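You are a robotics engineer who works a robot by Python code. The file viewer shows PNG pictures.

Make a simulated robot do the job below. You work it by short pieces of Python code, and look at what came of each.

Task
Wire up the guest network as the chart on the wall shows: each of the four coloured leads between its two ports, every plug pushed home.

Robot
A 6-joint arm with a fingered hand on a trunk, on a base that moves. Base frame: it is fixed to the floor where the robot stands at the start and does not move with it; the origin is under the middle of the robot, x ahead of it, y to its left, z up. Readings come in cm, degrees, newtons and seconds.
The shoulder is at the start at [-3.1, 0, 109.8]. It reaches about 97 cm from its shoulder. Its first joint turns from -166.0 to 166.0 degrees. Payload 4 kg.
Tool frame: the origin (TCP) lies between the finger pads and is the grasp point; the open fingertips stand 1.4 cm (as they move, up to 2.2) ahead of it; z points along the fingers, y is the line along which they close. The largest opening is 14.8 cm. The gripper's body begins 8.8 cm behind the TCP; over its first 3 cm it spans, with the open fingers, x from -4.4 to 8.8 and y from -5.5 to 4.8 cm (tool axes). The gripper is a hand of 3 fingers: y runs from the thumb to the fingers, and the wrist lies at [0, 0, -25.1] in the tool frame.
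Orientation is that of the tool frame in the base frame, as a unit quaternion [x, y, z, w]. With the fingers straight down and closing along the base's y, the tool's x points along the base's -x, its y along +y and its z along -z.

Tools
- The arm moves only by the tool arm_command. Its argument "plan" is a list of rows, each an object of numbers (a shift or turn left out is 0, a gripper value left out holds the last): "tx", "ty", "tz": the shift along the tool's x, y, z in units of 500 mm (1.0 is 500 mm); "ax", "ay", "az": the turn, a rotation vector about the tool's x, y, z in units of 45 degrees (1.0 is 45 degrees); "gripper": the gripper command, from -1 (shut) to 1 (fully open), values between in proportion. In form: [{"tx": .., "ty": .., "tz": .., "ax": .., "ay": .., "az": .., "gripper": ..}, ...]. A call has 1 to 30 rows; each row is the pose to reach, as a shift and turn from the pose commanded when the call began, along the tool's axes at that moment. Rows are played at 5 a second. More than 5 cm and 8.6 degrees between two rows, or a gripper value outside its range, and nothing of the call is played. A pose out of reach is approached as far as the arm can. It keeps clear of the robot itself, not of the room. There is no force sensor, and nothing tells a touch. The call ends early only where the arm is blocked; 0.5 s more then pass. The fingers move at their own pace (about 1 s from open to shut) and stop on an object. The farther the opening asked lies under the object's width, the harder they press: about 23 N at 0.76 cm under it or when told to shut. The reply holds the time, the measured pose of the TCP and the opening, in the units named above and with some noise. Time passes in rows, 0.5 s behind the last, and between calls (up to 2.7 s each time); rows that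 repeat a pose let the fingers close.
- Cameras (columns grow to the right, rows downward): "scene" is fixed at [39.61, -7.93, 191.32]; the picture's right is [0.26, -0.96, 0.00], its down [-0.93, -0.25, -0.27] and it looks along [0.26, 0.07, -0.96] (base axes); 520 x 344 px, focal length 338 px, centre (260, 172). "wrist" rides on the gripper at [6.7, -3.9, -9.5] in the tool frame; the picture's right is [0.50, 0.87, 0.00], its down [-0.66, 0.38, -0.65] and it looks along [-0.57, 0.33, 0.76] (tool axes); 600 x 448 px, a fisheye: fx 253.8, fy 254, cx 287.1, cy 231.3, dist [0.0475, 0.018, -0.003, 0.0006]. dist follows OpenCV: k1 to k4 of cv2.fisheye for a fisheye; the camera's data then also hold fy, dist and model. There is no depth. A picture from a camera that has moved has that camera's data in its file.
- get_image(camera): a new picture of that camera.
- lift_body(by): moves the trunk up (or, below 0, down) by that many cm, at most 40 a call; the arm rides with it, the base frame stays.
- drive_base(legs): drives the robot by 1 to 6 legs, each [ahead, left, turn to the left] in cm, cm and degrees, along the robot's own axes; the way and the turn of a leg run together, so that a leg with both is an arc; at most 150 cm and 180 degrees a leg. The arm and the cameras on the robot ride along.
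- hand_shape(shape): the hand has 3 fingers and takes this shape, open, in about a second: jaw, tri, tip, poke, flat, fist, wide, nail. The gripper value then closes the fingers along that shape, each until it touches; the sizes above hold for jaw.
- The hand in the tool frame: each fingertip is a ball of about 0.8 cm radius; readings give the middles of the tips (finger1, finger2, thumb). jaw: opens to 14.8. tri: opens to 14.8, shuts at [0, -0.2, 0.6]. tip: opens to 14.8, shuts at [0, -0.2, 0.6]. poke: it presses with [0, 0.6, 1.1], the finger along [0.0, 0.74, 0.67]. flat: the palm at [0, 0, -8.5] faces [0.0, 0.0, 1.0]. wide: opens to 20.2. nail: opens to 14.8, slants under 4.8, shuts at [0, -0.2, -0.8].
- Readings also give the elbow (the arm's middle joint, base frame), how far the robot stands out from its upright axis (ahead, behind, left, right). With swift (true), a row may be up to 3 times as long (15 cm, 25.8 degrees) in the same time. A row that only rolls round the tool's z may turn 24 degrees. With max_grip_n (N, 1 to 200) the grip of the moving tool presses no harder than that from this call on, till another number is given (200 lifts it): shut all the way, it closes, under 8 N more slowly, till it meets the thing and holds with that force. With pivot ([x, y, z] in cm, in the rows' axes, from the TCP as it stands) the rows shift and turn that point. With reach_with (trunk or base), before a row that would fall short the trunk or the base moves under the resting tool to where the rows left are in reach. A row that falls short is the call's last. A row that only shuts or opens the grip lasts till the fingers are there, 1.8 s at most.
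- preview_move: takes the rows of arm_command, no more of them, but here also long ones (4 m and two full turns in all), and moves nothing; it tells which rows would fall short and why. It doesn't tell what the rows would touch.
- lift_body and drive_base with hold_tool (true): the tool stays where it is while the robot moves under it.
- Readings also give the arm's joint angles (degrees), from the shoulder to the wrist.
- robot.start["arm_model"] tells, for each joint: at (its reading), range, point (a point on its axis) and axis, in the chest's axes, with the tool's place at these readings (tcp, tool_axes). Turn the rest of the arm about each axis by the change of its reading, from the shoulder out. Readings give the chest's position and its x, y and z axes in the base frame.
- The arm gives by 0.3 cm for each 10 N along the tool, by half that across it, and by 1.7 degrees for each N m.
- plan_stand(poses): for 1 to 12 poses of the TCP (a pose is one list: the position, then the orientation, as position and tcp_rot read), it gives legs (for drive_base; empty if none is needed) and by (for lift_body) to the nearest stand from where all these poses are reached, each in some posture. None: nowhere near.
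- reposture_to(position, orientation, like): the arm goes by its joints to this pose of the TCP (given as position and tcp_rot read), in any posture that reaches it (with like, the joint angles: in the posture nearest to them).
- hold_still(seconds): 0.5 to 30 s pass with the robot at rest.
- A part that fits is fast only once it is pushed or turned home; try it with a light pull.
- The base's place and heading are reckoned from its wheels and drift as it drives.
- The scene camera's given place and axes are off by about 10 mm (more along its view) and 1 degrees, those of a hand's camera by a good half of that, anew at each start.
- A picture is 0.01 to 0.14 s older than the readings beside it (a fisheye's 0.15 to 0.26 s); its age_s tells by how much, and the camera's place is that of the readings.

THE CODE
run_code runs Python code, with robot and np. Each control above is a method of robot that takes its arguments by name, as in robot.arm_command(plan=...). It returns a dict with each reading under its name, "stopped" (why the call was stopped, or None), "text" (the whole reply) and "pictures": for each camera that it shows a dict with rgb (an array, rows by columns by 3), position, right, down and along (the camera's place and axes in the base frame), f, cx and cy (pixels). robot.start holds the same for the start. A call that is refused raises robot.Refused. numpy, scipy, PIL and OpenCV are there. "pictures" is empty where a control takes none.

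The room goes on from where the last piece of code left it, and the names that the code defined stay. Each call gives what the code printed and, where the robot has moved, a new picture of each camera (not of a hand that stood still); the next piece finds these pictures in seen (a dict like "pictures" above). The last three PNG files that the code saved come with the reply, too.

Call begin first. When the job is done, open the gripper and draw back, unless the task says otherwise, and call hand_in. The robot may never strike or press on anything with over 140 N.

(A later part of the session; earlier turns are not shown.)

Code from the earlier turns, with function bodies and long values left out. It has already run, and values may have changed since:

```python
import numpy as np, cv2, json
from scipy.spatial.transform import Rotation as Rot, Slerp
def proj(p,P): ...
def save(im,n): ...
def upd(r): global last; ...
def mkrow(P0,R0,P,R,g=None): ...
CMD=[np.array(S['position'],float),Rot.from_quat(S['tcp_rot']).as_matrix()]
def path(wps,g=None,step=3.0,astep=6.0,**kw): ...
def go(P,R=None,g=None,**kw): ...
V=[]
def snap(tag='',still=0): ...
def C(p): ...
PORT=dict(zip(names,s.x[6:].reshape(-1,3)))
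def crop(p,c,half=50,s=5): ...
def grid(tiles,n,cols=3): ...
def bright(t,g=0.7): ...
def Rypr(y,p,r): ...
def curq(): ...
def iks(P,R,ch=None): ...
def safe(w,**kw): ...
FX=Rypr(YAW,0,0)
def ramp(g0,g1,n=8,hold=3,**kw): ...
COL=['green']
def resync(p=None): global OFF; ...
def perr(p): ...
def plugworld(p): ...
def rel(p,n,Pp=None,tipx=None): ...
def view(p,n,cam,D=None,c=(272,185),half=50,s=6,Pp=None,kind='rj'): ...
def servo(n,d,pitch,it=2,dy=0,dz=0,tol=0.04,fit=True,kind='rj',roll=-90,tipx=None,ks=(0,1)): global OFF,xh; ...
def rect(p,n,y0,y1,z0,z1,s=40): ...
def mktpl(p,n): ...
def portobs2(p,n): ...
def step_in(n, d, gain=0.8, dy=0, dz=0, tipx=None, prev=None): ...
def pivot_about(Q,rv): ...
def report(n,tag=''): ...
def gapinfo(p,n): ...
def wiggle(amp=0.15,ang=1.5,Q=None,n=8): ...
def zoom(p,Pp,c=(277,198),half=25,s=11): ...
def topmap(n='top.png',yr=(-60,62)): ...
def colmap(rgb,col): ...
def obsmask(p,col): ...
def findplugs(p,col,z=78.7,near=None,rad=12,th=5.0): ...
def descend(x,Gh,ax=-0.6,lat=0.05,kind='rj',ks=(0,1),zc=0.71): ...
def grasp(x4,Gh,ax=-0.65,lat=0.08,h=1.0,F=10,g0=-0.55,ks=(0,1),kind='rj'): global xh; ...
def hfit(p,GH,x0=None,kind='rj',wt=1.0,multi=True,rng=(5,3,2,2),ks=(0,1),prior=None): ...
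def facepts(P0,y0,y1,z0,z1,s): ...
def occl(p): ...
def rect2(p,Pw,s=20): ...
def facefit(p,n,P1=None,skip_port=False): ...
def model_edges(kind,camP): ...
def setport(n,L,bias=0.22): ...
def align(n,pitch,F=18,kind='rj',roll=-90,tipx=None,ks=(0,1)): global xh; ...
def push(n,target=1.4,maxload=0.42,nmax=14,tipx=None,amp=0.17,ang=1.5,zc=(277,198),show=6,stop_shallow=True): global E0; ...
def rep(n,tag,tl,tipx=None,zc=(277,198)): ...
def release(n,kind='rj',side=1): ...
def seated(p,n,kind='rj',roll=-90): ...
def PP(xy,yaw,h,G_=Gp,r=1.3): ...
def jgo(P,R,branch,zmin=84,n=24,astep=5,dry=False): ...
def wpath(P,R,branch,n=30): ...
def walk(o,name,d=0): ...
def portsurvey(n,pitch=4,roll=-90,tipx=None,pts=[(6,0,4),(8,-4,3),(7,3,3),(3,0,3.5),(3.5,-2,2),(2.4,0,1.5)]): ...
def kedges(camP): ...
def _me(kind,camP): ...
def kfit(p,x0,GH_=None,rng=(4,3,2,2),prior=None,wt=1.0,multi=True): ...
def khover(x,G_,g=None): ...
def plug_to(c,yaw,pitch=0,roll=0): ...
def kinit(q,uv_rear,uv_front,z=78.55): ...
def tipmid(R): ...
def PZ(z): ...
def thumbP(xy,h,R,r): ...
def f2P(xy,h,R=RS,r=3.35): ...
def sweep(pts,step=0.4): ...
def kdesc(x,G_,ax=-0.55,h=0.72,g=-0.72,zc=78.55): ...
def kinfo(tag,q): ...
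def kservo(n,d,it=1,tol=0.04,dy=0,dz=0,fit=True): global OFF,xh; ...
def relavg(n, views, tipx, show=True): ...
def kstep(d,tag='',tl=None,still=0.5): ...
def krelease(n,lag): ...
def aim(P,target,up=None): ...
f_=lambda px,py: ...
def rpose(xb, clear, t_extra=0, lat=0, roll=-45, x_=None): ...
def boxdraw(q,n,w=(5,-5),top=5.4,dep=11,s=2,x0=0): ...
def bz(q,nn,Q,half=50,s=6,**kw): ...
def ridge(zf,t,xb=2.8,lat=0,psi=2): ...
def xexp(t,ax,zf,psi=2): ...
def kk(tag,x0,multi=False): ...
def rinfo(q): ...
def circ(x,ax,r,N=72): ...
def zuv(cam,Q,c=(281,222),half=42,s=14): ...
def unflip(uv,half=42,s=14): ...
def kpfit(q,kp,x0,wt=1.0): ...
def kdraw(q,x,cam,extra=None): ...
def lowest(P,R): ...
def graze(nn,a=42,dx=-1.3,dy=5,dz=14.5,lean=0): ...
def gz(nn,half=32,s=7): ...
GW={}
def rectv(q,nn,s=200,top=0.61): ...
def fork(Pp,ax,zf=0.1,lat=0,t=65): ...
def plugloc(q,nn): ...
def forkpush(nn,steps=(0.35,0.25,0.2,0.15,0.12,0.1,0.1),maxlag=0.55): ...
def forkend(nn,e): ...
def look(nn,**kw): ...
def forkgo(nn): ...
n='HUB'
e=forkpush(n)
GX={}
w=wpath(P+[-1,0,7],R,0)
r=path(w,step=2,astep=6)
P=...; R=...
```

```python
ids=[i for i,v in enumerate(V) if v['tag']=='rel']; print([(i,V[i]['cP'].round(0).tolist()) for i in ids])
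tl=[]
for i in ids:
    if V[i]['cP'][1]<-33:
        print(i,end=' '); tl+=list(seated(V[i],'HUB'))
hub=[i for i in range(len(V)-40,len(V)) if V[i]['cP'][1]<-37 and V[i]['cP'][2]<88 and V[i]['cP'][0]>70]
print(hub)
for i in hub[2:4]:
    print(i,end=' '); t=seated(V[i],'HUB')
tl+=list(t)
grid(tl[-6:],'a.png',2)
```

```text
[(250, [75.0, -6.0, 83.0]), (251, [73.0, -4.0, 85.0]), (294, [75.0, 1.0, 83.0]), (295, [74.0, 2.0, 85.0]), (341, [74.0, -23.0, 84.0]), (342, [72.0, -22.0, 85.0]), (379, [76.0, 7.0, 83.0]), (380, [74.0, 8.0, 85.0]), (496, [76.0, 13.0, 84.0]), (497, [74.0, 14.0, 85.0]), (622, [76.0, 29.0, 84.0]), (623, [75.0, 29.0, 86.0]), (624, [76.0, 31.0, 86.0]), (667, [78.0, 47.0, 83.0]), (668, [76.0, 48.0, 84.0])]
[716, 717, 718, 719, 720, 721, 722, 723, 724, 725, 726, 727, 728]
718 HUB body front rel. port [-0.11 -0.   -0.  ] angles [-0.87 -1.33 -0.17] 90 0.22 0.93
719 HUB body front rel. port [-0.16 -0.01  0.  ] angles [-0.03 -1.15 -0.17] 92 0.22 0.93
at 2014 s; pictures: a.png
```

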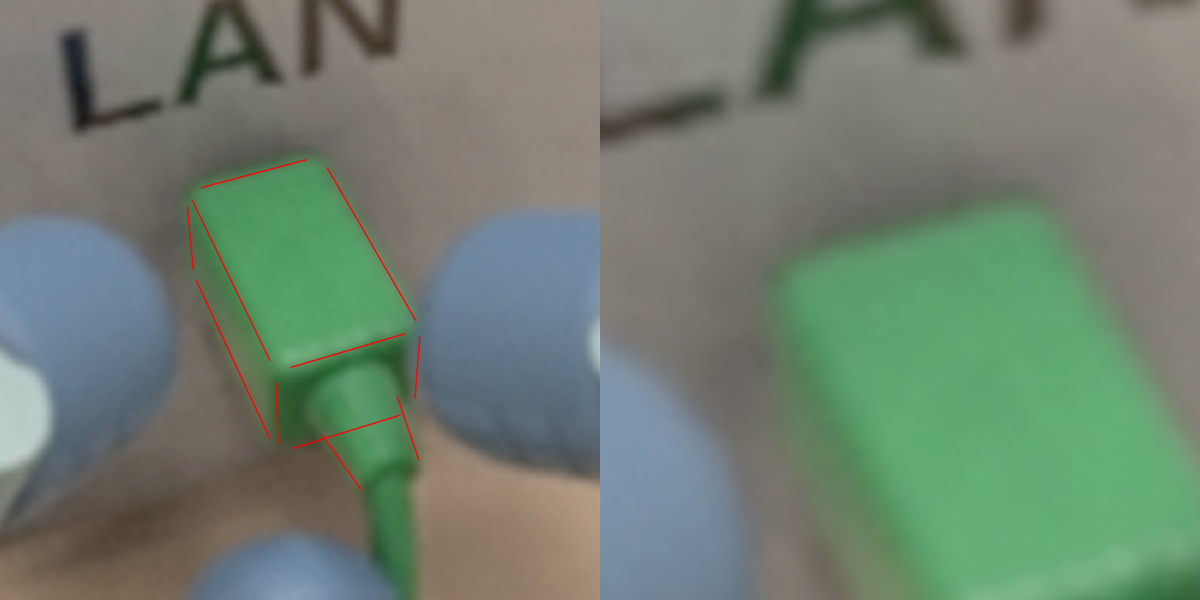

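```python
old=[i for i in range(0,250) if V[i]['cP'][1]<-33 and V[i]['cP'][0]>68 and V[i]['cP'][2]<90]
print([(i,V[i]['tag'],V[i]['cP'].round(1).tolist(),round(V[i]['tips'][0,0],2)) for i in old[-14:]])
tl=[]
for i in old[-14:]:
    if V[i]['tips'][0,0]>1.45:
        print(i,end=' '); tl+=list(seated(V[i],'HUB'))
if tl: grid(tl[-6:],'a.png',2)
```

```text
[(197, '', [74.0, -40.7, 83.1], np.float64(1.07)), (198, '', [74.1, -40.8, 83.1], np.float64(1.07)), (199, '', [74.1, -40.8, 83.1], np.float64(1.07)), (200, '', [74.3, -40.8, 83.1], np.float64(1.07)), (201, '', [74.5, -40.9, 83.1], np.float64(0.91)), (202, '', [74.6, -40.9, 83.1], np.float64(0.91)), (203, '', [74.6, -40.9, 83.1], np.float64(0.86)), (204, '', [74.6, -40.9, 83.1], np.float64(0.91)), (205, '', [74.6, -40.9, 83.1], np.float64(0.91)), (206, '', [74.3, -40.7, 83.2], np.float64(1.59)), (207, '', [74.1, -39.5, 83.3], np.float64(1.59)), (208, '', [73.2, -37.6, 84.1], np.float64(1.59)), (209, '', [71.7, -37.8, 84.6], np.float64(1.59)), (210, '', [69.1, -39.7, 86.1], np.float64(1.59))]
206 HUB body front rel. port [-0.09 -0.    0.  ] angles [ 2.93 -0.59 -1.22] 60 0.28 0.87
207 HUB body front rel. port [-0.07 -0.01  0.01] angles [ 0.29  0.49 -0.68] 68 0.18 0.84
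208 HUB body front rel. port [-0.05 -0.    0.  ] angles [ 0.84  0.25 -0.53] 62 0.24 0.9
209 HUB body front rel. port [-0.05 -0.   -0.  ] angles [ 1.38 -0.03 -1.3 ] 80 0.21 0.94
210 HUB body front rel. port [-0.02  0.   -0.01] angles [-0.26  0.25 -1.73] 51 0.24 0.95
at 2014 s; pictures: a.png
```

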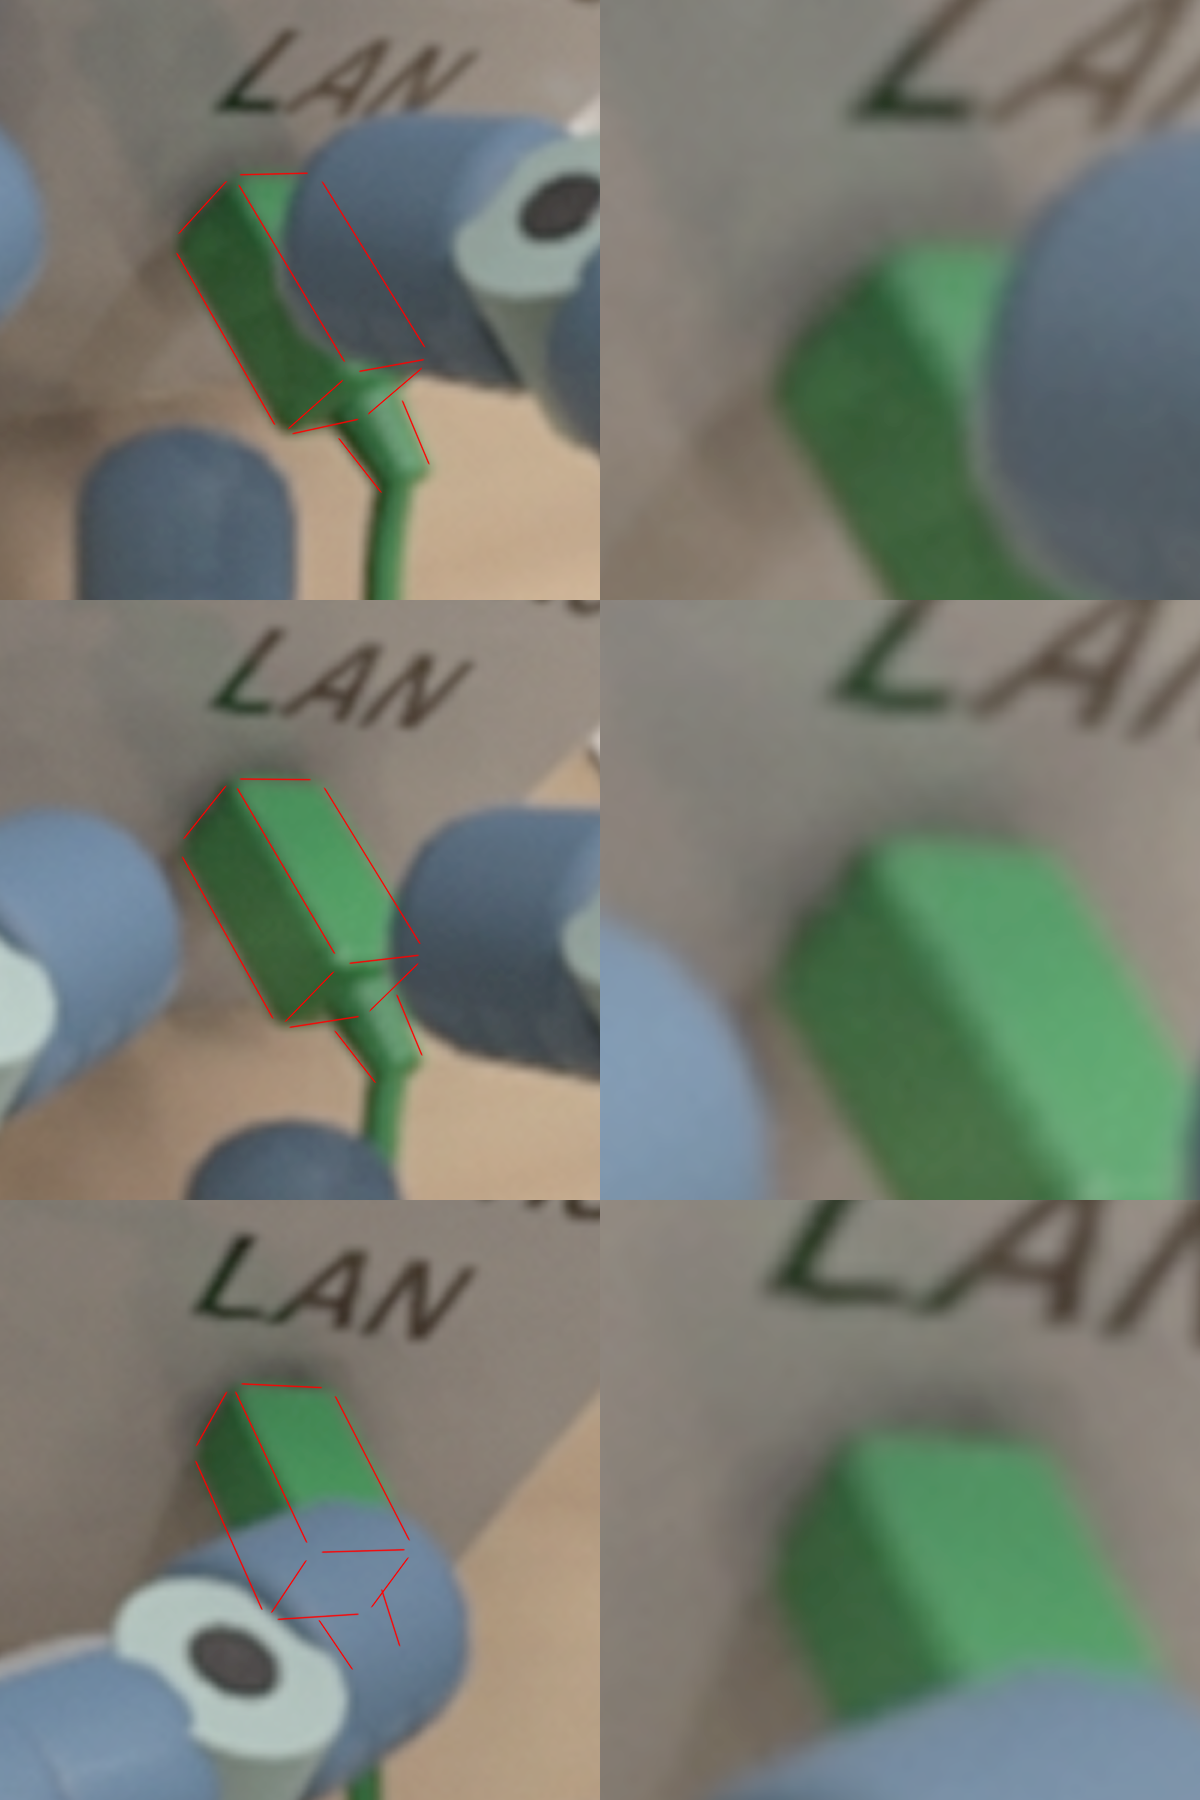

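```python
def gapm(q,nn,col='green'):
    P1,s_,t=facefit(q,nn,skip_port=True); d=P1-C(q)['position']; Pp=P1-0.3*d/np.linalg.norm(d)
    xs=np.arange(-0.7,0.5,0.01); ys=np.linspace(-0.35,0.35,15); X,Y=np.meshgrid(xs,ys,indexing='ij')
    Q=Pp+np.stack([X,Y,np.full_like(X,0.61)],-1)@FX.T; uv=proj(C(q),Q.reshape(-1,3)).reshape(*X.shape,2).astype(np.float32)
    I=cv2.remap(q['rgb'].astype(np.float32),uv[...,0],uv[...,1],cv2.INTER_CUBIC).mean(1)
    f={'green':I[:,1]-I[:,0],'blue':I[:,2]-I[:,0],'yellow':I[:,1]-I[:,2]}[col]; hi=np.median(f[15:35]); lo=np.median(f[-20:]); i=35+np.argmax(f[35:]<(hi+lo)/2)
    return round(xs[i],3),round(s_,2)
print('HUB',[(i,gapm(V[i],'HUB')) for i in [208,209,210]+list(range(716,729))])
wan=[i for i in range(680,716) if abs(V[i]['cP'][1]-5.5)<1.5 and V[i]['cP'][2]<85 and V[i]['cP'][0]>72]
print('WAN',[(i,gapm(V[i],'WAN','yellow')) for i in wan])
lock=[i for i in range(680,716) if abs(V[i]['cP'][1]+1)<1.5 and V[i]['cP'][2]<85 and V[i]['cP'][0]>72]
print('LOCK',[(i,gapm(V[i],'LOCK')) for i in lock])
```

```text
HUB [(208, (np.float64(-0.08), np.float64(0.9))), (209, (np.float64(-0.14), np.float64(0.94))), (210, (np.float64(-0.12), np.float64(0.95))), (716, (np.float64(-0.16), np.float64(0.94))), (717, (np.float64(-0.16), np.float64(0.93))), (718, (np.float64(-0.18), np.float64(0.93))), (719, (np.float64(-0.19), np.float64(0.93))), (720, (np.float64(-0.21), np.float64(0.93))), (721, (np.float64(-0.23), np.float64(0.92))), (722, (np.float64(-0.24), np.float64(0.91))), (723, (np.float64(-0.24), np.float64(0.91))), (724, (np.float64(-0.25), np.float64(0.91))), (725, (np.float64(-0.25), np.float64(0.92))), (726, (np.float64(-0.24), np.float64(0.92))), (727, (np.float64(-0.24), np.float64(0.92))), (728, (np.float64(-0.23), np.float64(0.92)))]
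WAN [(686, (np.float64(-0.13), np.float64(0.92))), (687, (np.float64(-0.13), np.float64(0.92))), (688, (np.float64(-0.15), np.float64(0.92))), (689, (np.float64(-0.15), np.float64(0.92))), (690, (np.float64(-0.15), np.float64(0.92))), (691, (np.float64(-0.13), np.float64(0.92))), (692, (np.float64(-0.1), np.float64(0.92))), (693, (np.float64(-0.08), np.float64(0.92)))]
LOCK [(697, (np.float64(-0.11), np.float64(0.81))), (698, (np.float64(-0.11), np.float64(0.81))), (699, (np.float64(-0.11), np.float64(0.81))), (700, (np.float64(-0.11), np.float64(0.86))), (701, (np.float64(-0.11), np.float64(0.86))), (702, (np.float64(-0.13), np.float64(0.85))), (703, (np.float64(-0.12), np.float64(0.84))), (704, (np.float64(-0.11), np.float64(0.86)))]
at 2014 s; pictures: none, as the robot has not moved
```

```python
safe([(CMD[0]+[-2,0,8],CMD[1])],step=1.5)
P,R=graze('GUEST',a=42,dx=-3,dy=3,dz=19); safe([(P,R)],step=3)
n='HUB'; RF=-58; P,R=fork(PORT[n],-4,zf=6,lat=-4)
w=wpath(np.array([66,-16,96.]),R,0); r=path(w,step=2,astep=6,g=-0.68); print(r['stopped'],curq(),perr(snap('',0.5)))
safe([(P+[-1,0,2],R),(P,R)],step=2,astep=5)
forkgo(n); print(curq(),gapm(V[-1],n))
```

```text
range [ 12.  36.  90. -19. -65. -31.] [ 40.  37. 123. 122. -51. 130.]
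None [ 39.7  37.7 121.4 -18.2 -65.4 129.7] (array([ 0.13, -0.06, -0.  ]), array([ 0.03, -0.13, -0.23]))
HUB port [ 75.81 -41.62  83.2 ] 0.93 plug front [ 76.99 -42.04  81.73] [ -4.3   9.  -89.8] 64 0.26
HUB port [ 75.8  -41.65  83.02] 0.93 plug front [ 75.74 -41.64  82.83] [ -3.8  -2.5 -89.1] 89 0.19
finger mid rel plug [-2.64 -0.12  0.12] [-0.01  0.01 -0.02]
[ 51.7  74.9  58.2 -41.5 -46.  152.3] (np.float64(-0.24), np.float64(0.93))
at 2035 s; pictures: scene, wrist, b.png
```

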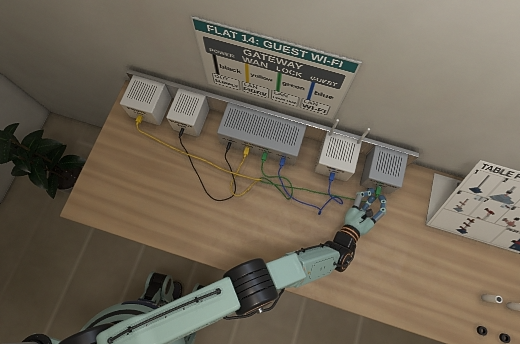

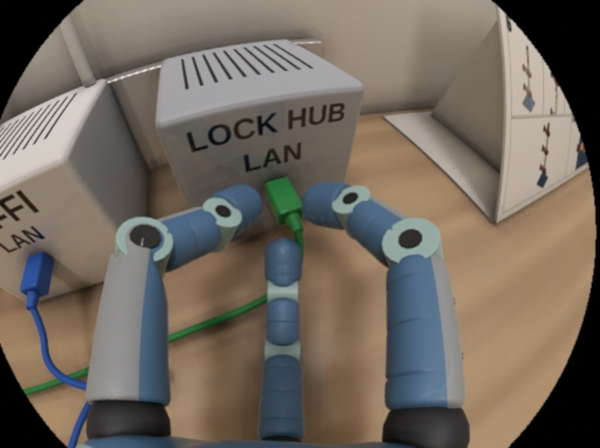

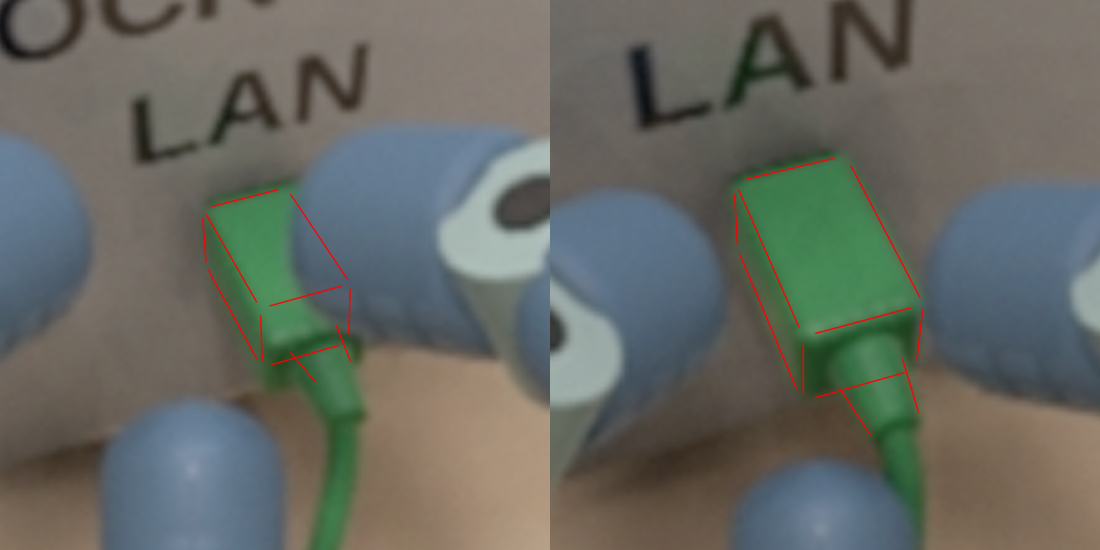

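```python
Rpl=FX@Rypr(0,0,RF)
d=Rpl@np.array([0.15,0,-0.17])+[0,0,0.03]; rows=[mkrow(CMD[0],CMD[1],CMD[0]+d*a,CMD[1],-0.68-0.21*a) for a in(.2,.4,.6,.8,1,1,1)]
upd(robot.arm_command(plan=rows,max_grip_n=20)); CMD[0]=CMD[0]+d
def st(tag):
    q=snap('',0.5); e=FX.T@perr(q)[0]; g=gapm(q,n,COL[0]); print(tag,'gap',float(g[0]),'lag',e.round(2),q['tips'].round(2).tolist()); return float(g[0]),e
st('closed')
for s in(0.35,0.25,0.2): go(CMD[0]+FX@[s,0,0],step=0.1); g,e=st('push')
Pc=CMD[0].copy()
for dy,dz in[(0,0.08),(0,0.16),(0.1,0.16),(0.1,0.06),(-0.1,0.06),(-0.1,0.16),(0,0.24)]:
    go(Pc+FX@[0,dy,dz],step=0.04); g,e=st(f'{dy},{dz}')
    if g>-0.075: break
```

```text
closed gap -0.25 lag [-0.03  0.04 -0.09] [[0.94, 0.6, 0.62], [-1.04, 0.47, 0.58], [-0.01, -1.24, 0.61]]
push gap -0.26 lag [-0.14  0.05 -0.01] [[0.94, 0.6, 0.62], [-0.96, 0.69, 0.6], [-0.01, -1.24, 0.61]]
push gap -0.27 lag [-0.38 -0.   -0.08] [[0.94, 0.6, 0.62], [-1.07, 0.65, 0.51], [-0.01, -1.24, 0.61]]
push gap -0.26 lag [-0.62  0.11 -0.06] [[0.94, 0.6, 0.62], [-1.04, 0.66, 0.47], [-0.01, -1.24, 0.61]]
0,0.08 gap -0.25 lag [-0.6  -0.08 -0.06] [[0.94, 0.6, 0.62], [-1.11, 0.58, 0.63], [-0.01, -1.24, 0.61]]
0,0.16 gap -0.25 lag [-0.63 -0.05 -0.1 ] [[0.94, 0.6, 0.62], [-1.09, 0.59, 0.6], [-0.01, -1.24, 0.61]]
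0.1,0.16 gap -0.23 lag [-0.53 -0.1  -0.03] [[0.94, 0.6, 0.62], [-1.09, 0.7, 0.58], [-0.01, -1.24, 0.61]]
0.1,0.06 gap -0.21 lag [-0.44 -0.01 -0.04] [[0.94, 0.6, 0.62], [-0.96, 0.54, 0.67], [-0.01, -1.24, 0.61]]
-0.1,0.06 gap -0.21 lag [-0.58 -0.   -0.06] [[0.94, 0.6, 0.62], [-1.04, 0.53, 0.44], [-0.01, -1.24, 0.61]]
-0.1,0.16 gap -0.2 lag [-0.55  0.07 -0.11] [[0.94, 0.6, 0.62], [-1.11, 0.67, 0.59], [-0.01, -1.24, 0.61]]
0,0.24 gap -0.19 lag [-0.53  0.12 -0.09] [[0.94, 0.6, 0.62], [-1.17, 0.72, 0.7], [-0.01, -1.24, 0.61]]
at 2053 s; pictures: scene, wrist
```

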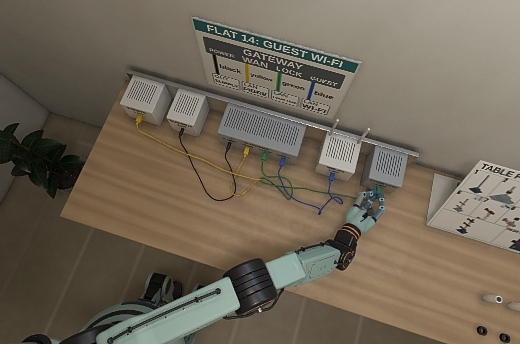

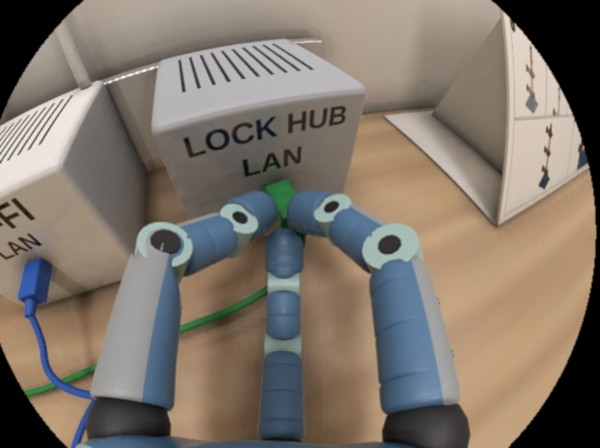

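```python
go(Pc+FX@[0.05,0.05,0.16],step=0.04)
Q=PORT[n]+FX@[-0.2,0,0]
for k in range(4):
    wiggle(0.17,1.5,Q); g,e=st(f'w{k}')
    if g>-0.085: break
    if -e[0]<0.5: go(CMD[0]+FX@[0.08,0,0],step=0.05)
save(np.ascontiguousarray(bright(crop(V[-1],(283,200),45,8))[::-1,::-1]),'a.png')
```

```text
w0 gap -0.18 lag [-0.59  0.06 -0.04] [[0.94, 0.6, 0.62], [-0.97, 0.61, 0.72], [-0.01, -1.24, 0.61]]
w1 gap -0.15 lag [-0.58  0.09 -0.02] [[0.94, 0.6, 0.62], [-0.97, 0.61, 0.72], [-0.01, -1.24, 0.61]]
w2 gap -0.14 lag [-0.48  0.02 -0.15] [[0.94, 0.6, 0.62], [-1.13, 0.66, 0.49], [-0.01, -1.24, 0.61]]
w3 gap -0.14 lag [-0.57  0.1  -0.05] [[0.94, 0.6, 0.62], [-1.0, 0.6, 0.6], [-0.01, -1.24, 0.61]]
at 2076 s; pictures: scene, wrist, a.png
```

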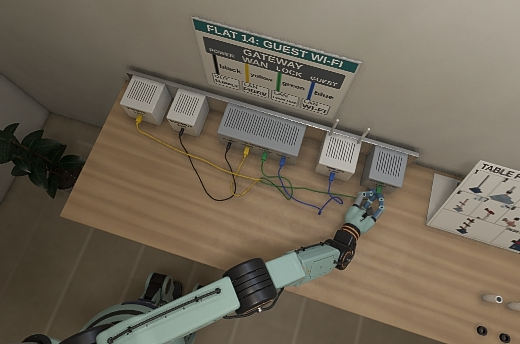

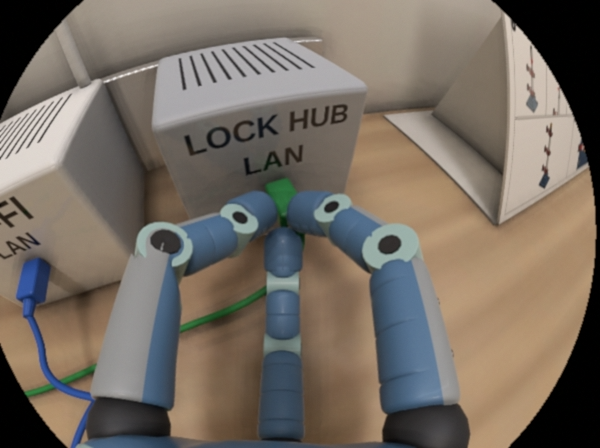

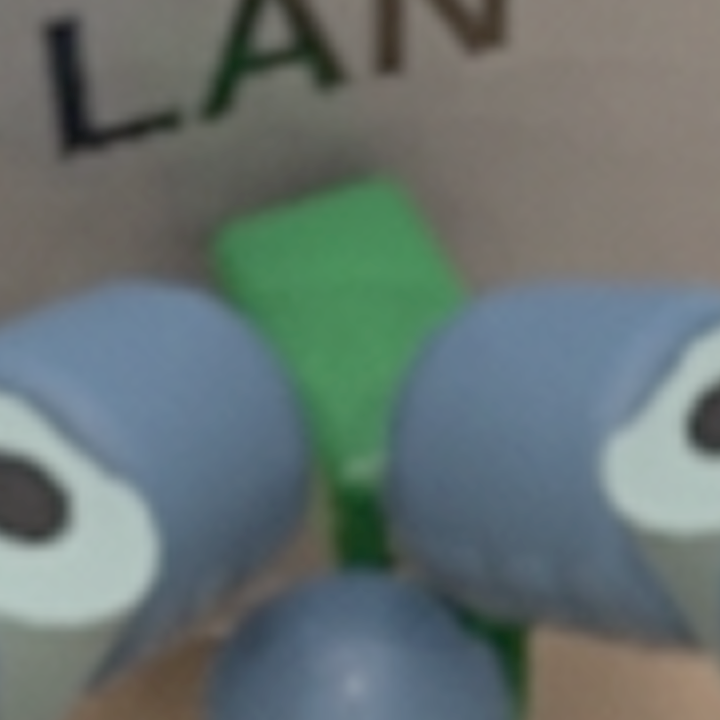

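```python
piv=CMD[0]+CMD[1]@np.array([0,0.6,0.6]); M=Rot.from_rotvec(np.radians(5)*Rpl[:,2]).as_matrix()
go(piv+M@(CMD[0]-piv),M@CMD[1],step=0.1,astep=1.2); g,e=st('turned')
for k in range(4):
    wiggle(0.15,1.5,Q); g,e=st(f'w{k}')
    if g>-0.085: break
    if -e[0]<0.55: go(CMD[0]+FX@[0.08,0,0],step=0.05)
save(np.ascontiguousarray(bright(crop(V[-1],(283,200),45,8))[::-1,::-1]),'a.png')
```

```text
turned gap -0.15 lag [-0.63 -0.04  0.04] [[0.94, 0.6, 0.62], [-1.25, 0.59, 0.59], [-0.01, -1.24, 0.61]]
w0 gap -0.14 lag [-0.51  0.14 -0.02] [[0.94, 0.6, 0.62], [-1.04, 0.7, 0.6], [-0.01, -1.24, 0.61]]
w1 gap -0.13 lag [-0.63  0.09 -0.1 ] [[1.13, 0.6, 0.66], [-1.0, 0.57, 0.64], [-0.01, -1.24, 0.61]]
w2 gap -0.12 lag [-0.5   0.13  0.07] [[1.03, 0.63, 0.53], [-1.01, 0.59, 0.59], [-0.01, -1.24, 0.61]]
w3 gap -0.12 lag [-0.64  0.09 -0.07] [[1.1, 0.65, 0.58], [-1.02, 0.5, 0.61], [-0.01, -1.24, 0.61]]
at 2100 s; pictures: scene, wrist, a.png
```

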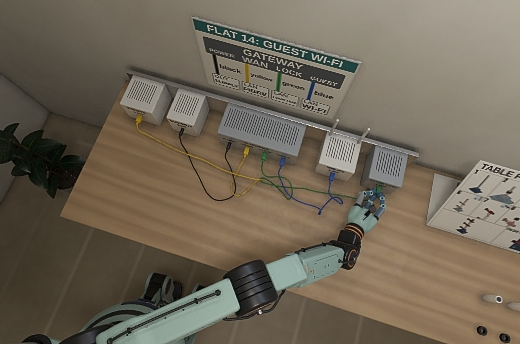

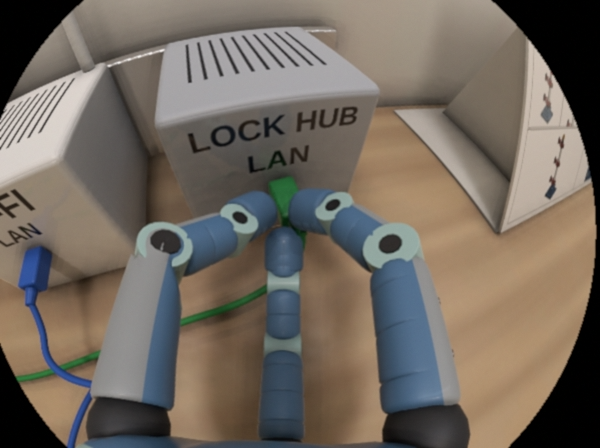

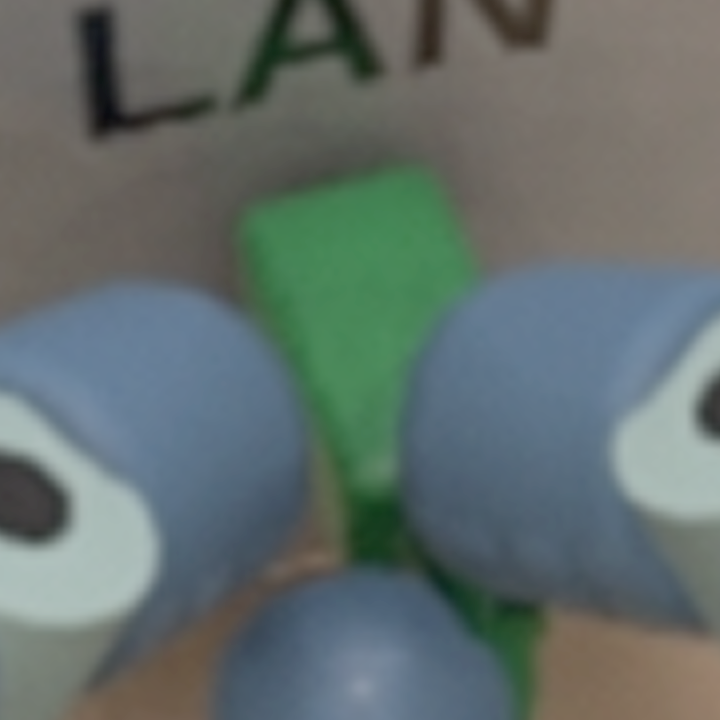

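```python
for k in range(3):
    wiggle(0.15,1.5,Q); g,e=st(f'w{k}')
    if g>-0.085: break
go(CMD[0]+FX@[-0.35,0,0],step=0.1); g,e=st('unloaded'); ramp(-0.89,-0.68,4,hold=1,max_grip_n=200); g,e=st('open')
go(CMD[0]+Rpl@[-0.7,0,1.0],step=0.4); go(CMD[0]+Rpl@[-1.5,0,3.5],step=1)
safe([(np.array([66,-36,95.]),CMD[1]),(np.array([66,-24,95.]),CMD[1])],step=2)
P,R=graze('WIFI',a=42,dx=-1.5,dy=3,dz=11.5); w=wpath(P+[-1,0,7],R,0); r=path(w,step=2,astep=6); assert not r['stopped']
P,R=graze('HUB',a=55,dx=-1.5,dy=7,dz=11.5); safe([(P,R)],step=2); qh=snap('',0.7)
grid([rectv(GW['HUB'],'HUB'),rectv(GX['HUB'],'HUB'),rectv(qh,'HUB')],'a.png',3)
```

```text
w0 gap -0.12 lag [-0.71 -0.04 -0.05] [[1.01, 0.69, 0.55], [-0.99, 0.61, 0.6], [-0.01, -1.24, 0.61]]
w1 gap -0.11 lag [-0.76  0.14  0.  ] [[1.17, 0.58, 0.61], [-0.99, 0.61, 0.6], [-0.01, -1.24, 0.61]]
w2 gap -0.11 lag [-0.69  0.2   0.06] [[1.17, 0.58, 0.61], [-0.95, 0.6, 0.66], [-0.01, -1.24, 0.61]]
unloaded gap -0.11 lag [-0.28  0.04  0.06] [[1.17, 0.58, 0.61], [-1.08, 0.61, 0.57], [-0.01, -1.24, 0.61]]
open gap -0.19 lag [ 0.07 -0.01  0.35] [[1.74, 0.97, 0.6], [-1.78, 1.1, 0.56], [-0.04, -2.04, 0.55]]
range [ 26.  41.  69. -27. -56. -57.] [ 47.  47. 111. 133. -46. 131.]
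at 2134 s; pictures: scene, wrist, a.png
```

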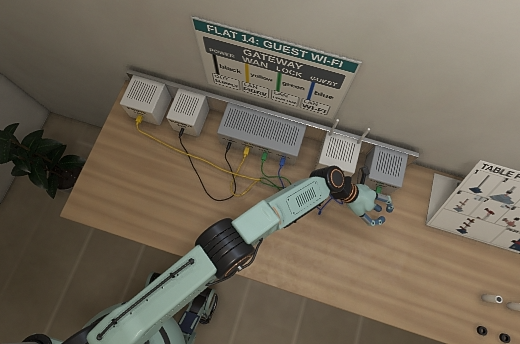

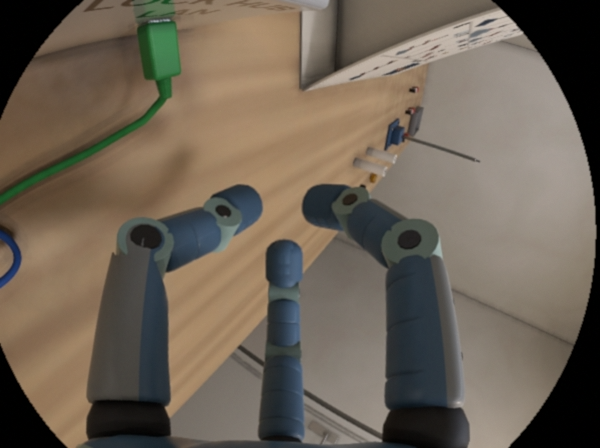

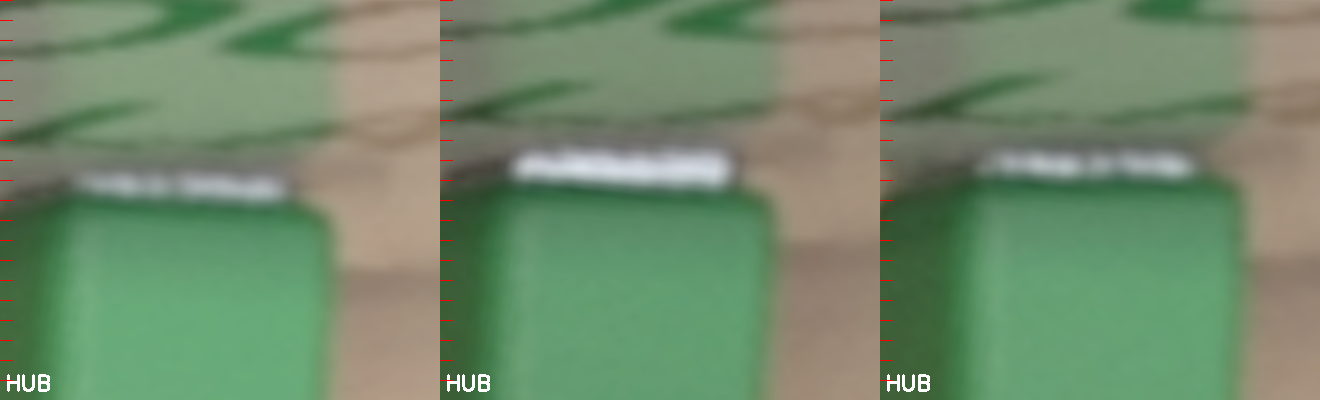

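```python
for rf in(0,-10,-20):
    RF=rf
    for a_ in [(-2.0,0.1,0),(-3.2,3.2,-1.5),(-5,9,0)]:
        P,R=fork(PORT[n],*a_); W=lowest(P,R); print(rf,P.round(1),[np.round(s[0]) for s in iks(P,R)],W[:,2].min(),W[:,1].min())
print(curq())
topmap('top.png',yr=(-85,10))
```

```text
0 [ 72.3 -41.4  83.8] [array([  57.,   92.,   12., -100.,  -52.,  -95.]), array([57., 92., 12., 80., 52., 85.])] 82.0 -49.9
0 [ 71.1 -42.8  86.9] [array([  59.,   89.,   12., -102.,  -54.,  -93.]), array([59., 89., 12., 78., 54., 87.])] 85.1 -51.4
0 [ 69.3 -41.3  92.7] [array([  60.,   73.,   38.,  -96.,  -55., -104.]), array([60., 73., 38., 84., 55., 76.])] 90.9 -49.8
-10 [ 72.3 -41.2  83.8] [array([  56.,   86.,   25.,  -93.,  -47., -114.]), array([56., 86., 25., 87., 47., 66.])] 81.6 -48.1
-10 [ 71.1 -42.1  87.1] [array([  58.,   80.,   31.,  -92.,  -49., -115.]), array([58., 80., 31., 88., 49., 65.])] 84.9 -49.0
-10 [ 69.4 -39.6  92.6] [array([  58.,   65.,   54.,  -86.,  -50., -125.]), array([58., 65., 54., 94., 50., 55.])] 90.4 -46.4
-20 [ 72.3 -41.1  83.8] [array([  55.,   80.,   38.,  -81.,  -43., -136.]), array([55., 80., 38., 99., 43., 44.])] 81.2 -46.1
-20 [ 71.1 -41.4  87.2] [array([  56.,   74.,   45.,  -81.,  -45., -137.]), array([56., 74., 45., 99., 45., 43.])] 84.7 -46.4
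-20 [ 69.5 -37.9  92.1] [array([  57.,   61.,   65.,  -75.,  -46., -146.]), array([ 57.,  61.,  65., 105.,  46.,  34.])] 89.6 -42.9
[ 37.   66.9  44.7 118.3 -44.5 -52.8]
at 2134 s; pictures: top.png
```

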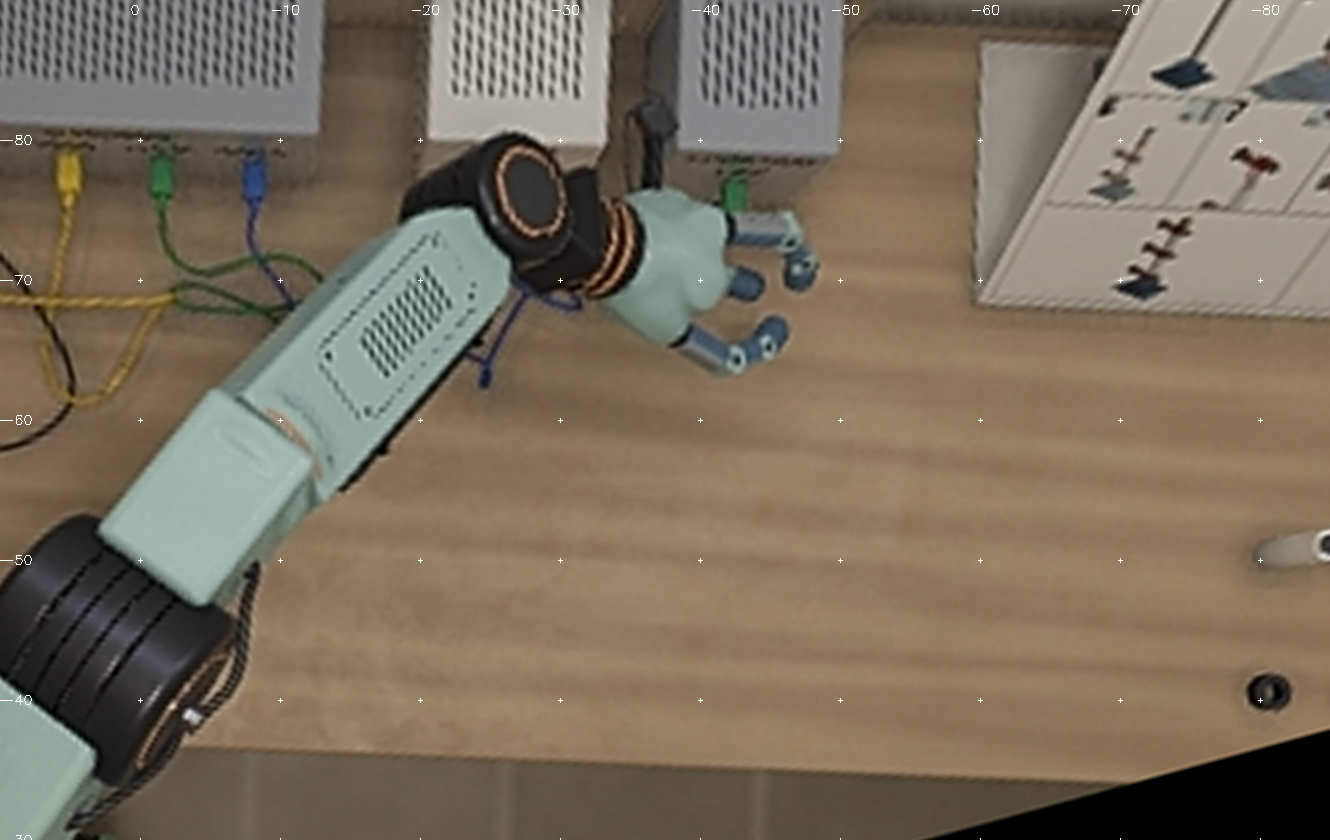

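```python
RF=-15; Rpl=FX@Rypr(0,0,RF)
safe([(CMD[0]+[-1,2,6],CMD[1]),(np.array([63,-25,96.]),CMD[1])],step=2)
P,R=fork(PORT[n],-5,zf=9); w=wpath(np.array([65,-30,96.]),R,1)
print([ (np.round(p_,0).tolist(),R_[:,2].round(2).tolist(),(p_+R_@[8.8,-5,-9.5]).round(0).tolist()) for p_,R_ in w[::4]])
r=path(w,step=2,astep=6); q=snap('',0.6); print(r['stopped'],curq(),perr(q)); resync(q)
safe([(P,R)],step=2)
forkgo(n); print(curq(),gapm(V[-1],n))
```

```text
range [ 27.  33.  89. 106. -44. -25.] [ 57.  46.  97. 111.  51.  27.]
[([63.0, -25.0, 96.0], [-0.0, -0.8, -0.6], [73.0, -18.0, 102.0]), ([63.0, -26.0, 96.0], [0.13, -0.73, -0.67], [72.0, -20.0, 105.0]), ([64.0, -26.0, 96.0], [0.27, -0.64, -0.72], [70.0, -22.0, 107.0]), ([64.0, -27.0, 96.0], [0.41, -0.55, -0.73], [68.0, -24.0, 109.0]), ([64.0, -28.0, 96.0], [0.54, -0.46, -0.7], [65.0, -27.0, 110.0]), ([64.0, -28.0, 96.0], [0.67, -0.36, -0.65], [63.0, -30.0, 110.0]), ([65.0, -29.0, 96.0], [0.78, -0.27, -0.56], [61.0, -33.0, 109.0]), ([65.0, -30.0, 96.0], [0.88, -0.18, -0.44], [59.0, -35.0, 107.0])]
None [ 57.   45.8  91.1 111.7  51.2  26.1] (array([0.03, 0.08, 0.06]), array([ 0.04, -0.26, -0.13]))
HUB port [ 75.93 -41.73  82.96] 0.95 plug front [ 75.89 -41.71  82.88] [ -2.5  -1.5 -91.4] 62 0.16
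HUB port [ 75.88 -41.69  82.95] 0.93 plug front [ 75.78 -41.7   82.9 ] [ -2.5  -2.4 -88.6] 93 0.19
finger mid rel plug [-2.5   0.01  0.04] [ 0.02  0.   -0.01]
[56.  80.7 36.2 95.  45.6 51.9] (np.float64(-0.19), np.float64(0.93))
at 2152 s; pictures: scene, wrist, b.png
```

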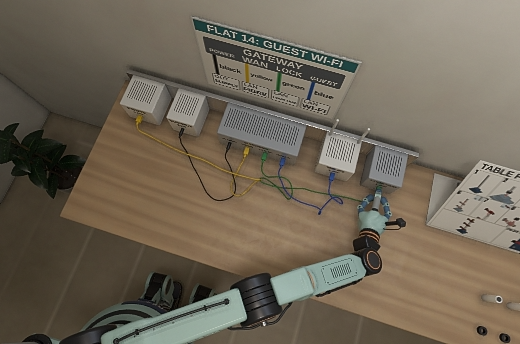

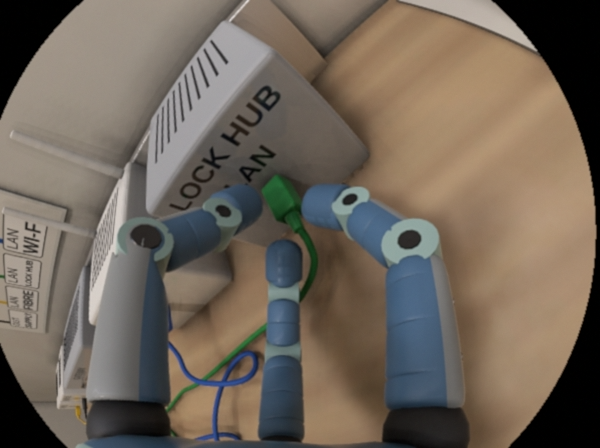

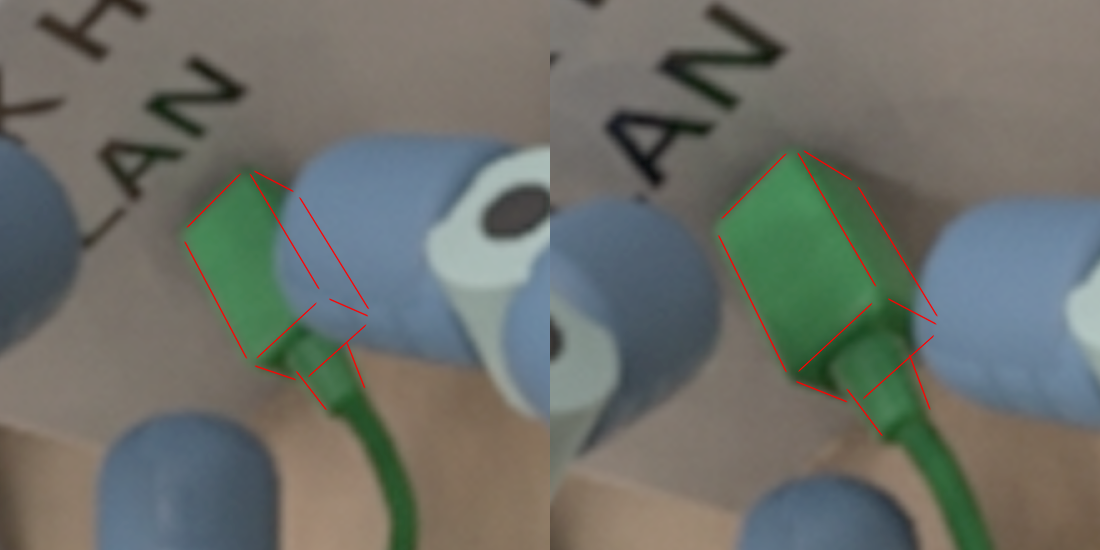

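```python
d=Rpl@np.array([0.15,0,-0.24]); rows=[mkrow(CMD[0],CMD[1],CMD[0]+d*a,CMD[1],-0.68-0.22*a) for a in(.2,.4,.6,.8,1,1,1)]
upd(robot.arm_command(plan=rows,max_grip_n=20)); CMD[0]=CMD[0]+d
st('closed')
for s in(0.35,0.25,0.2,0.12,0.1,0.1):
    go(CMD[0]+FX@[s,0,0],step=0.1); g,e=st('push')
    if -e[0]>0.5: break
Q=PORT[n]+FX@[-0.2,0,0]
for k in range(3):
    wiggle(0.13,1.2,Q); g,e=st(f'w{k}')
    if g>-0.085: break
    if -e[0]<0.5: go(CMD[0]+FX@[0.08,0,0],step=0.05)
save(np.ascontiguousarray(bright(crop(V[-1],(283,200),45,8))[::-1,::-1]),'a.png')
```

```text
closed gap -0.13 lag [ 0.03 -0.19 -0.1 ] [[0.66, 0.15, 0.28], [-0.8, 0.35, 0.29], [-0.01, -0.75, 0.13]]
push gap -0.1 lag [-0.26 -0.15 -0.07] [[0.66, 0.15, 0.28], [-0.8, 0.35, 0.29], [-0.01, -0.75, 0.13]]
push gap -0.11 lag [-0.33 -0.24 -0.02] [[0.66, 0.15, 0.28], [-0.98, 0.29, 0.3], [-0.01, -0.75, 0.13]]
push gap -0.1 lag [-0.41 -0.15  0.  ] [[0.66, 0.15, 0.28], [-0.88, 0.37, 0.33], [-0.03, -0.65, 0.2]]
push gap -0.11 lag [-0.53 -0.16  0.02] [[0.66, 0.15, 0.28], [-0.88, 0.37, 0.33], [0.03, -0.72, 0.36]]
w0 gap -0.1 lag [-0.53 -0.22  0.09] [[0.67, 0.33, 0.33], [-1.04, 0.39, 0.37], [0.07, -0.82, 0.39]]
w1 gap -0.09 lag [-0.53 -0.14  0.11] [[0.67, 0.33, 0.33], [-1.04, 0.39, 0.37], [0.01, -0.88, 0.4]]
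w2 gap -0.1 lag [-0.52 -0.15  0.08] [[0.67, 0.33, 0.33], [-1.04, 0.39, 0.37], [0.01, -0.88, 0.4]]
at 2181 s; pictures: scene, wrist, a.png
```

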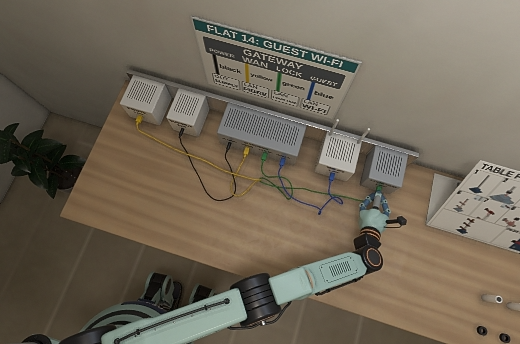

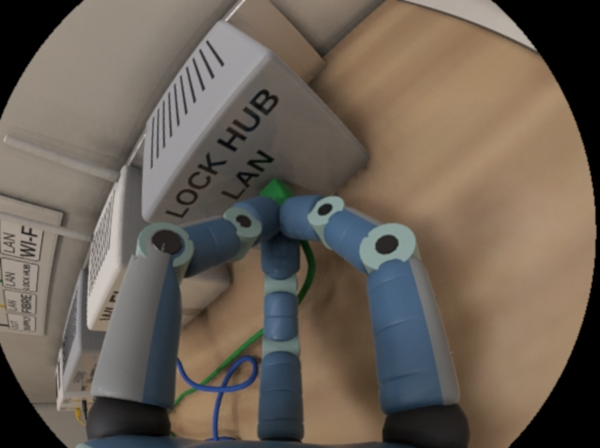

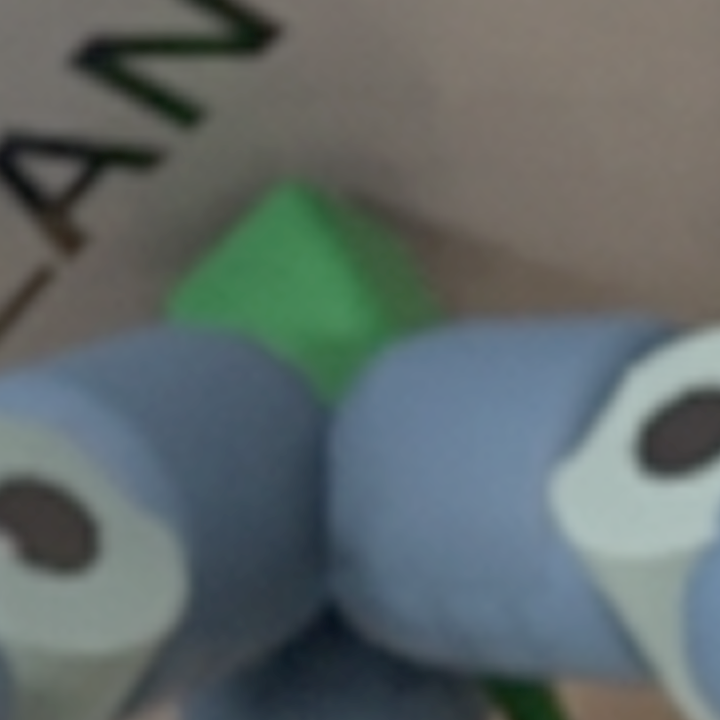

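```python
go(CMD[0]+FX@[-0.25,-0.1,0.04],step=0.08); g,e=st('unloaded')
ramp(-0.9,-0.8,4,hold=2,max_grip_n=200); g,e=st('loose')
rows=[mkrow(CMD[0],CMD[1],CMD[0]+Rpl@np.array([-0.4,0,0.35])*a,CMD[1],-0.8+0.12*a) for a in(.25,.5,.75,1,1)]
upd(robot.arm_command(plan=rows)); CMD[0]=CMD[0]+Rpl@np.array([-0.4,0,0.35]); g,e=st('open')
go(CMD[0]+Rpl@[-0.5,0,1.0],step=0.4); g,e=st('back'); Pp,xp,im=plugloc(V[-1],n)
go(CMD[0]+Rpl@[-1.5,0,3.5],step=1); grid([im],'a.png',1)
```

```text
unloaded gap -0.1 lag [-0.32 -0.08  0.02] [[0.67, 0.33, 0.33], [-1.04, 0.39, 0.37], [0.01, -0.88, 0.4]]
loose gap -0.08 lag [-0.05  0.01 -0.11] [[1.4, 0.82, 0.62], [-1.35, 0.76, 0.61], [-0.04, -1.48, 0.64]]
open gap -0.09 lag [ 0.04 -0.08 -0.03] [[1.74, 1.02, 0.63], [-1.72, 1.02, 0.64], [0.08, -1.99, 0.64]]
back gap -0.08 lag [-0.08 -0.16  0.05] [[1.74, 1.02, 0.63], [-1.72, 1.02, 0.64], [0.08, -1.99, 0.64]]
HUB port [ 75.81 -41.78  82.98] 0.91 plug front [ 75.76 -41.81  83.01] [ -2.5  -0.6 -89.2] 71 0.04
at 2189 s; pictures: scene, wrist, a.png
```

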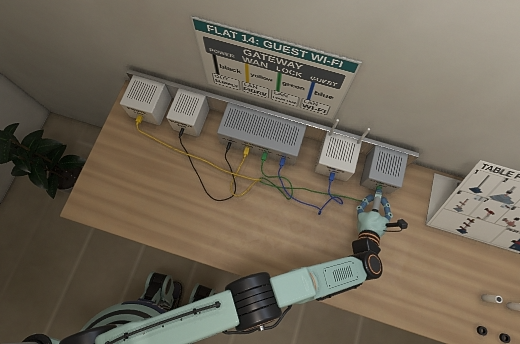

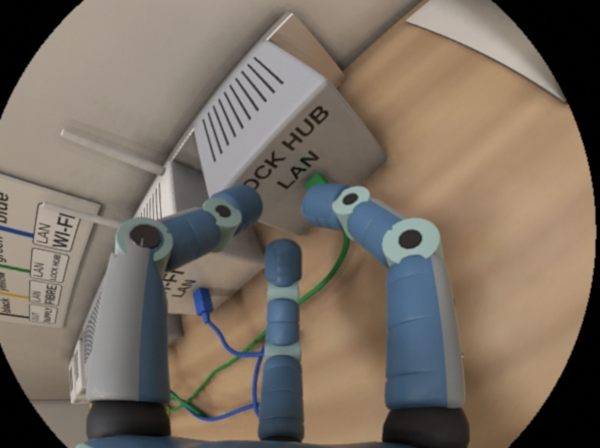

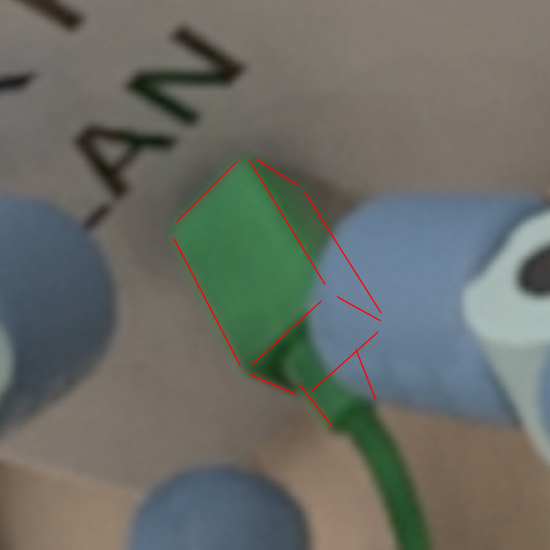

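```python
safe([(np.array([66,-34,95.]),CMD[1])],step=2)
for nn in('GUEST','LOCK'):
  for rf in(0,-8,-15):
    RF=rf; P,R=fork(PORT[nn],-2.0); P2,R2=fork(PORT[nn],-5,zf=9)
    print(nn,rf,[np.round(s[0]) for s in iks(P,R)],np.round(iks(P2,R2)[1][0]))
print(curq())
```

```text
GUEST 0 [array([  34.,   51.,  104.,  -40.,  -54., -164.]), array([ 34.,  51., 104., 140.,  54.,  16.])] [ 37.  38. 113. 135.  51.  21.]
GUEST -8 [array([  33.,   51.,  106.,  -33.,  -54., -175.]), array([ 33.,  51., 106., 147.,  54.,   5.])] [ 34.  36. 117. 144.  51.   8.]
GUEST -15 [array([ 31.,  51., 107., -27., -54., 175.]), array([ 31.,  51., 107., 153.,  54.,  -5.])] [ 31.  36. 119. 151.  52.  -3.]
LOCK 0 [array([  27.,   49.,  111.,  -30.,  -56., -169.]), array([ 27.,  49., 111., 150.,  56.,  11.])] [ 30.  35. 120. 145.  52.  15.]
LOCK -8 [array([  26.,   49.,  112.,  -24.,  -56., -180.]), array([ 26.,  49., 112., 156.,  56.,   0.])] [ 27.  34. 123. 154.  52.   3.]
LOCK -15 [array([ 24.,  49., 113., -18., -57., 171.]), array([ 24.,  49., 113., 162.,  57.,  -9.])] [ 23.  34. 124. 162.  53.  -8.]
[ 58.   51.8  79.7 106.2  49.9  33.1]
at 2190 s; pictures: scene, wrist
```

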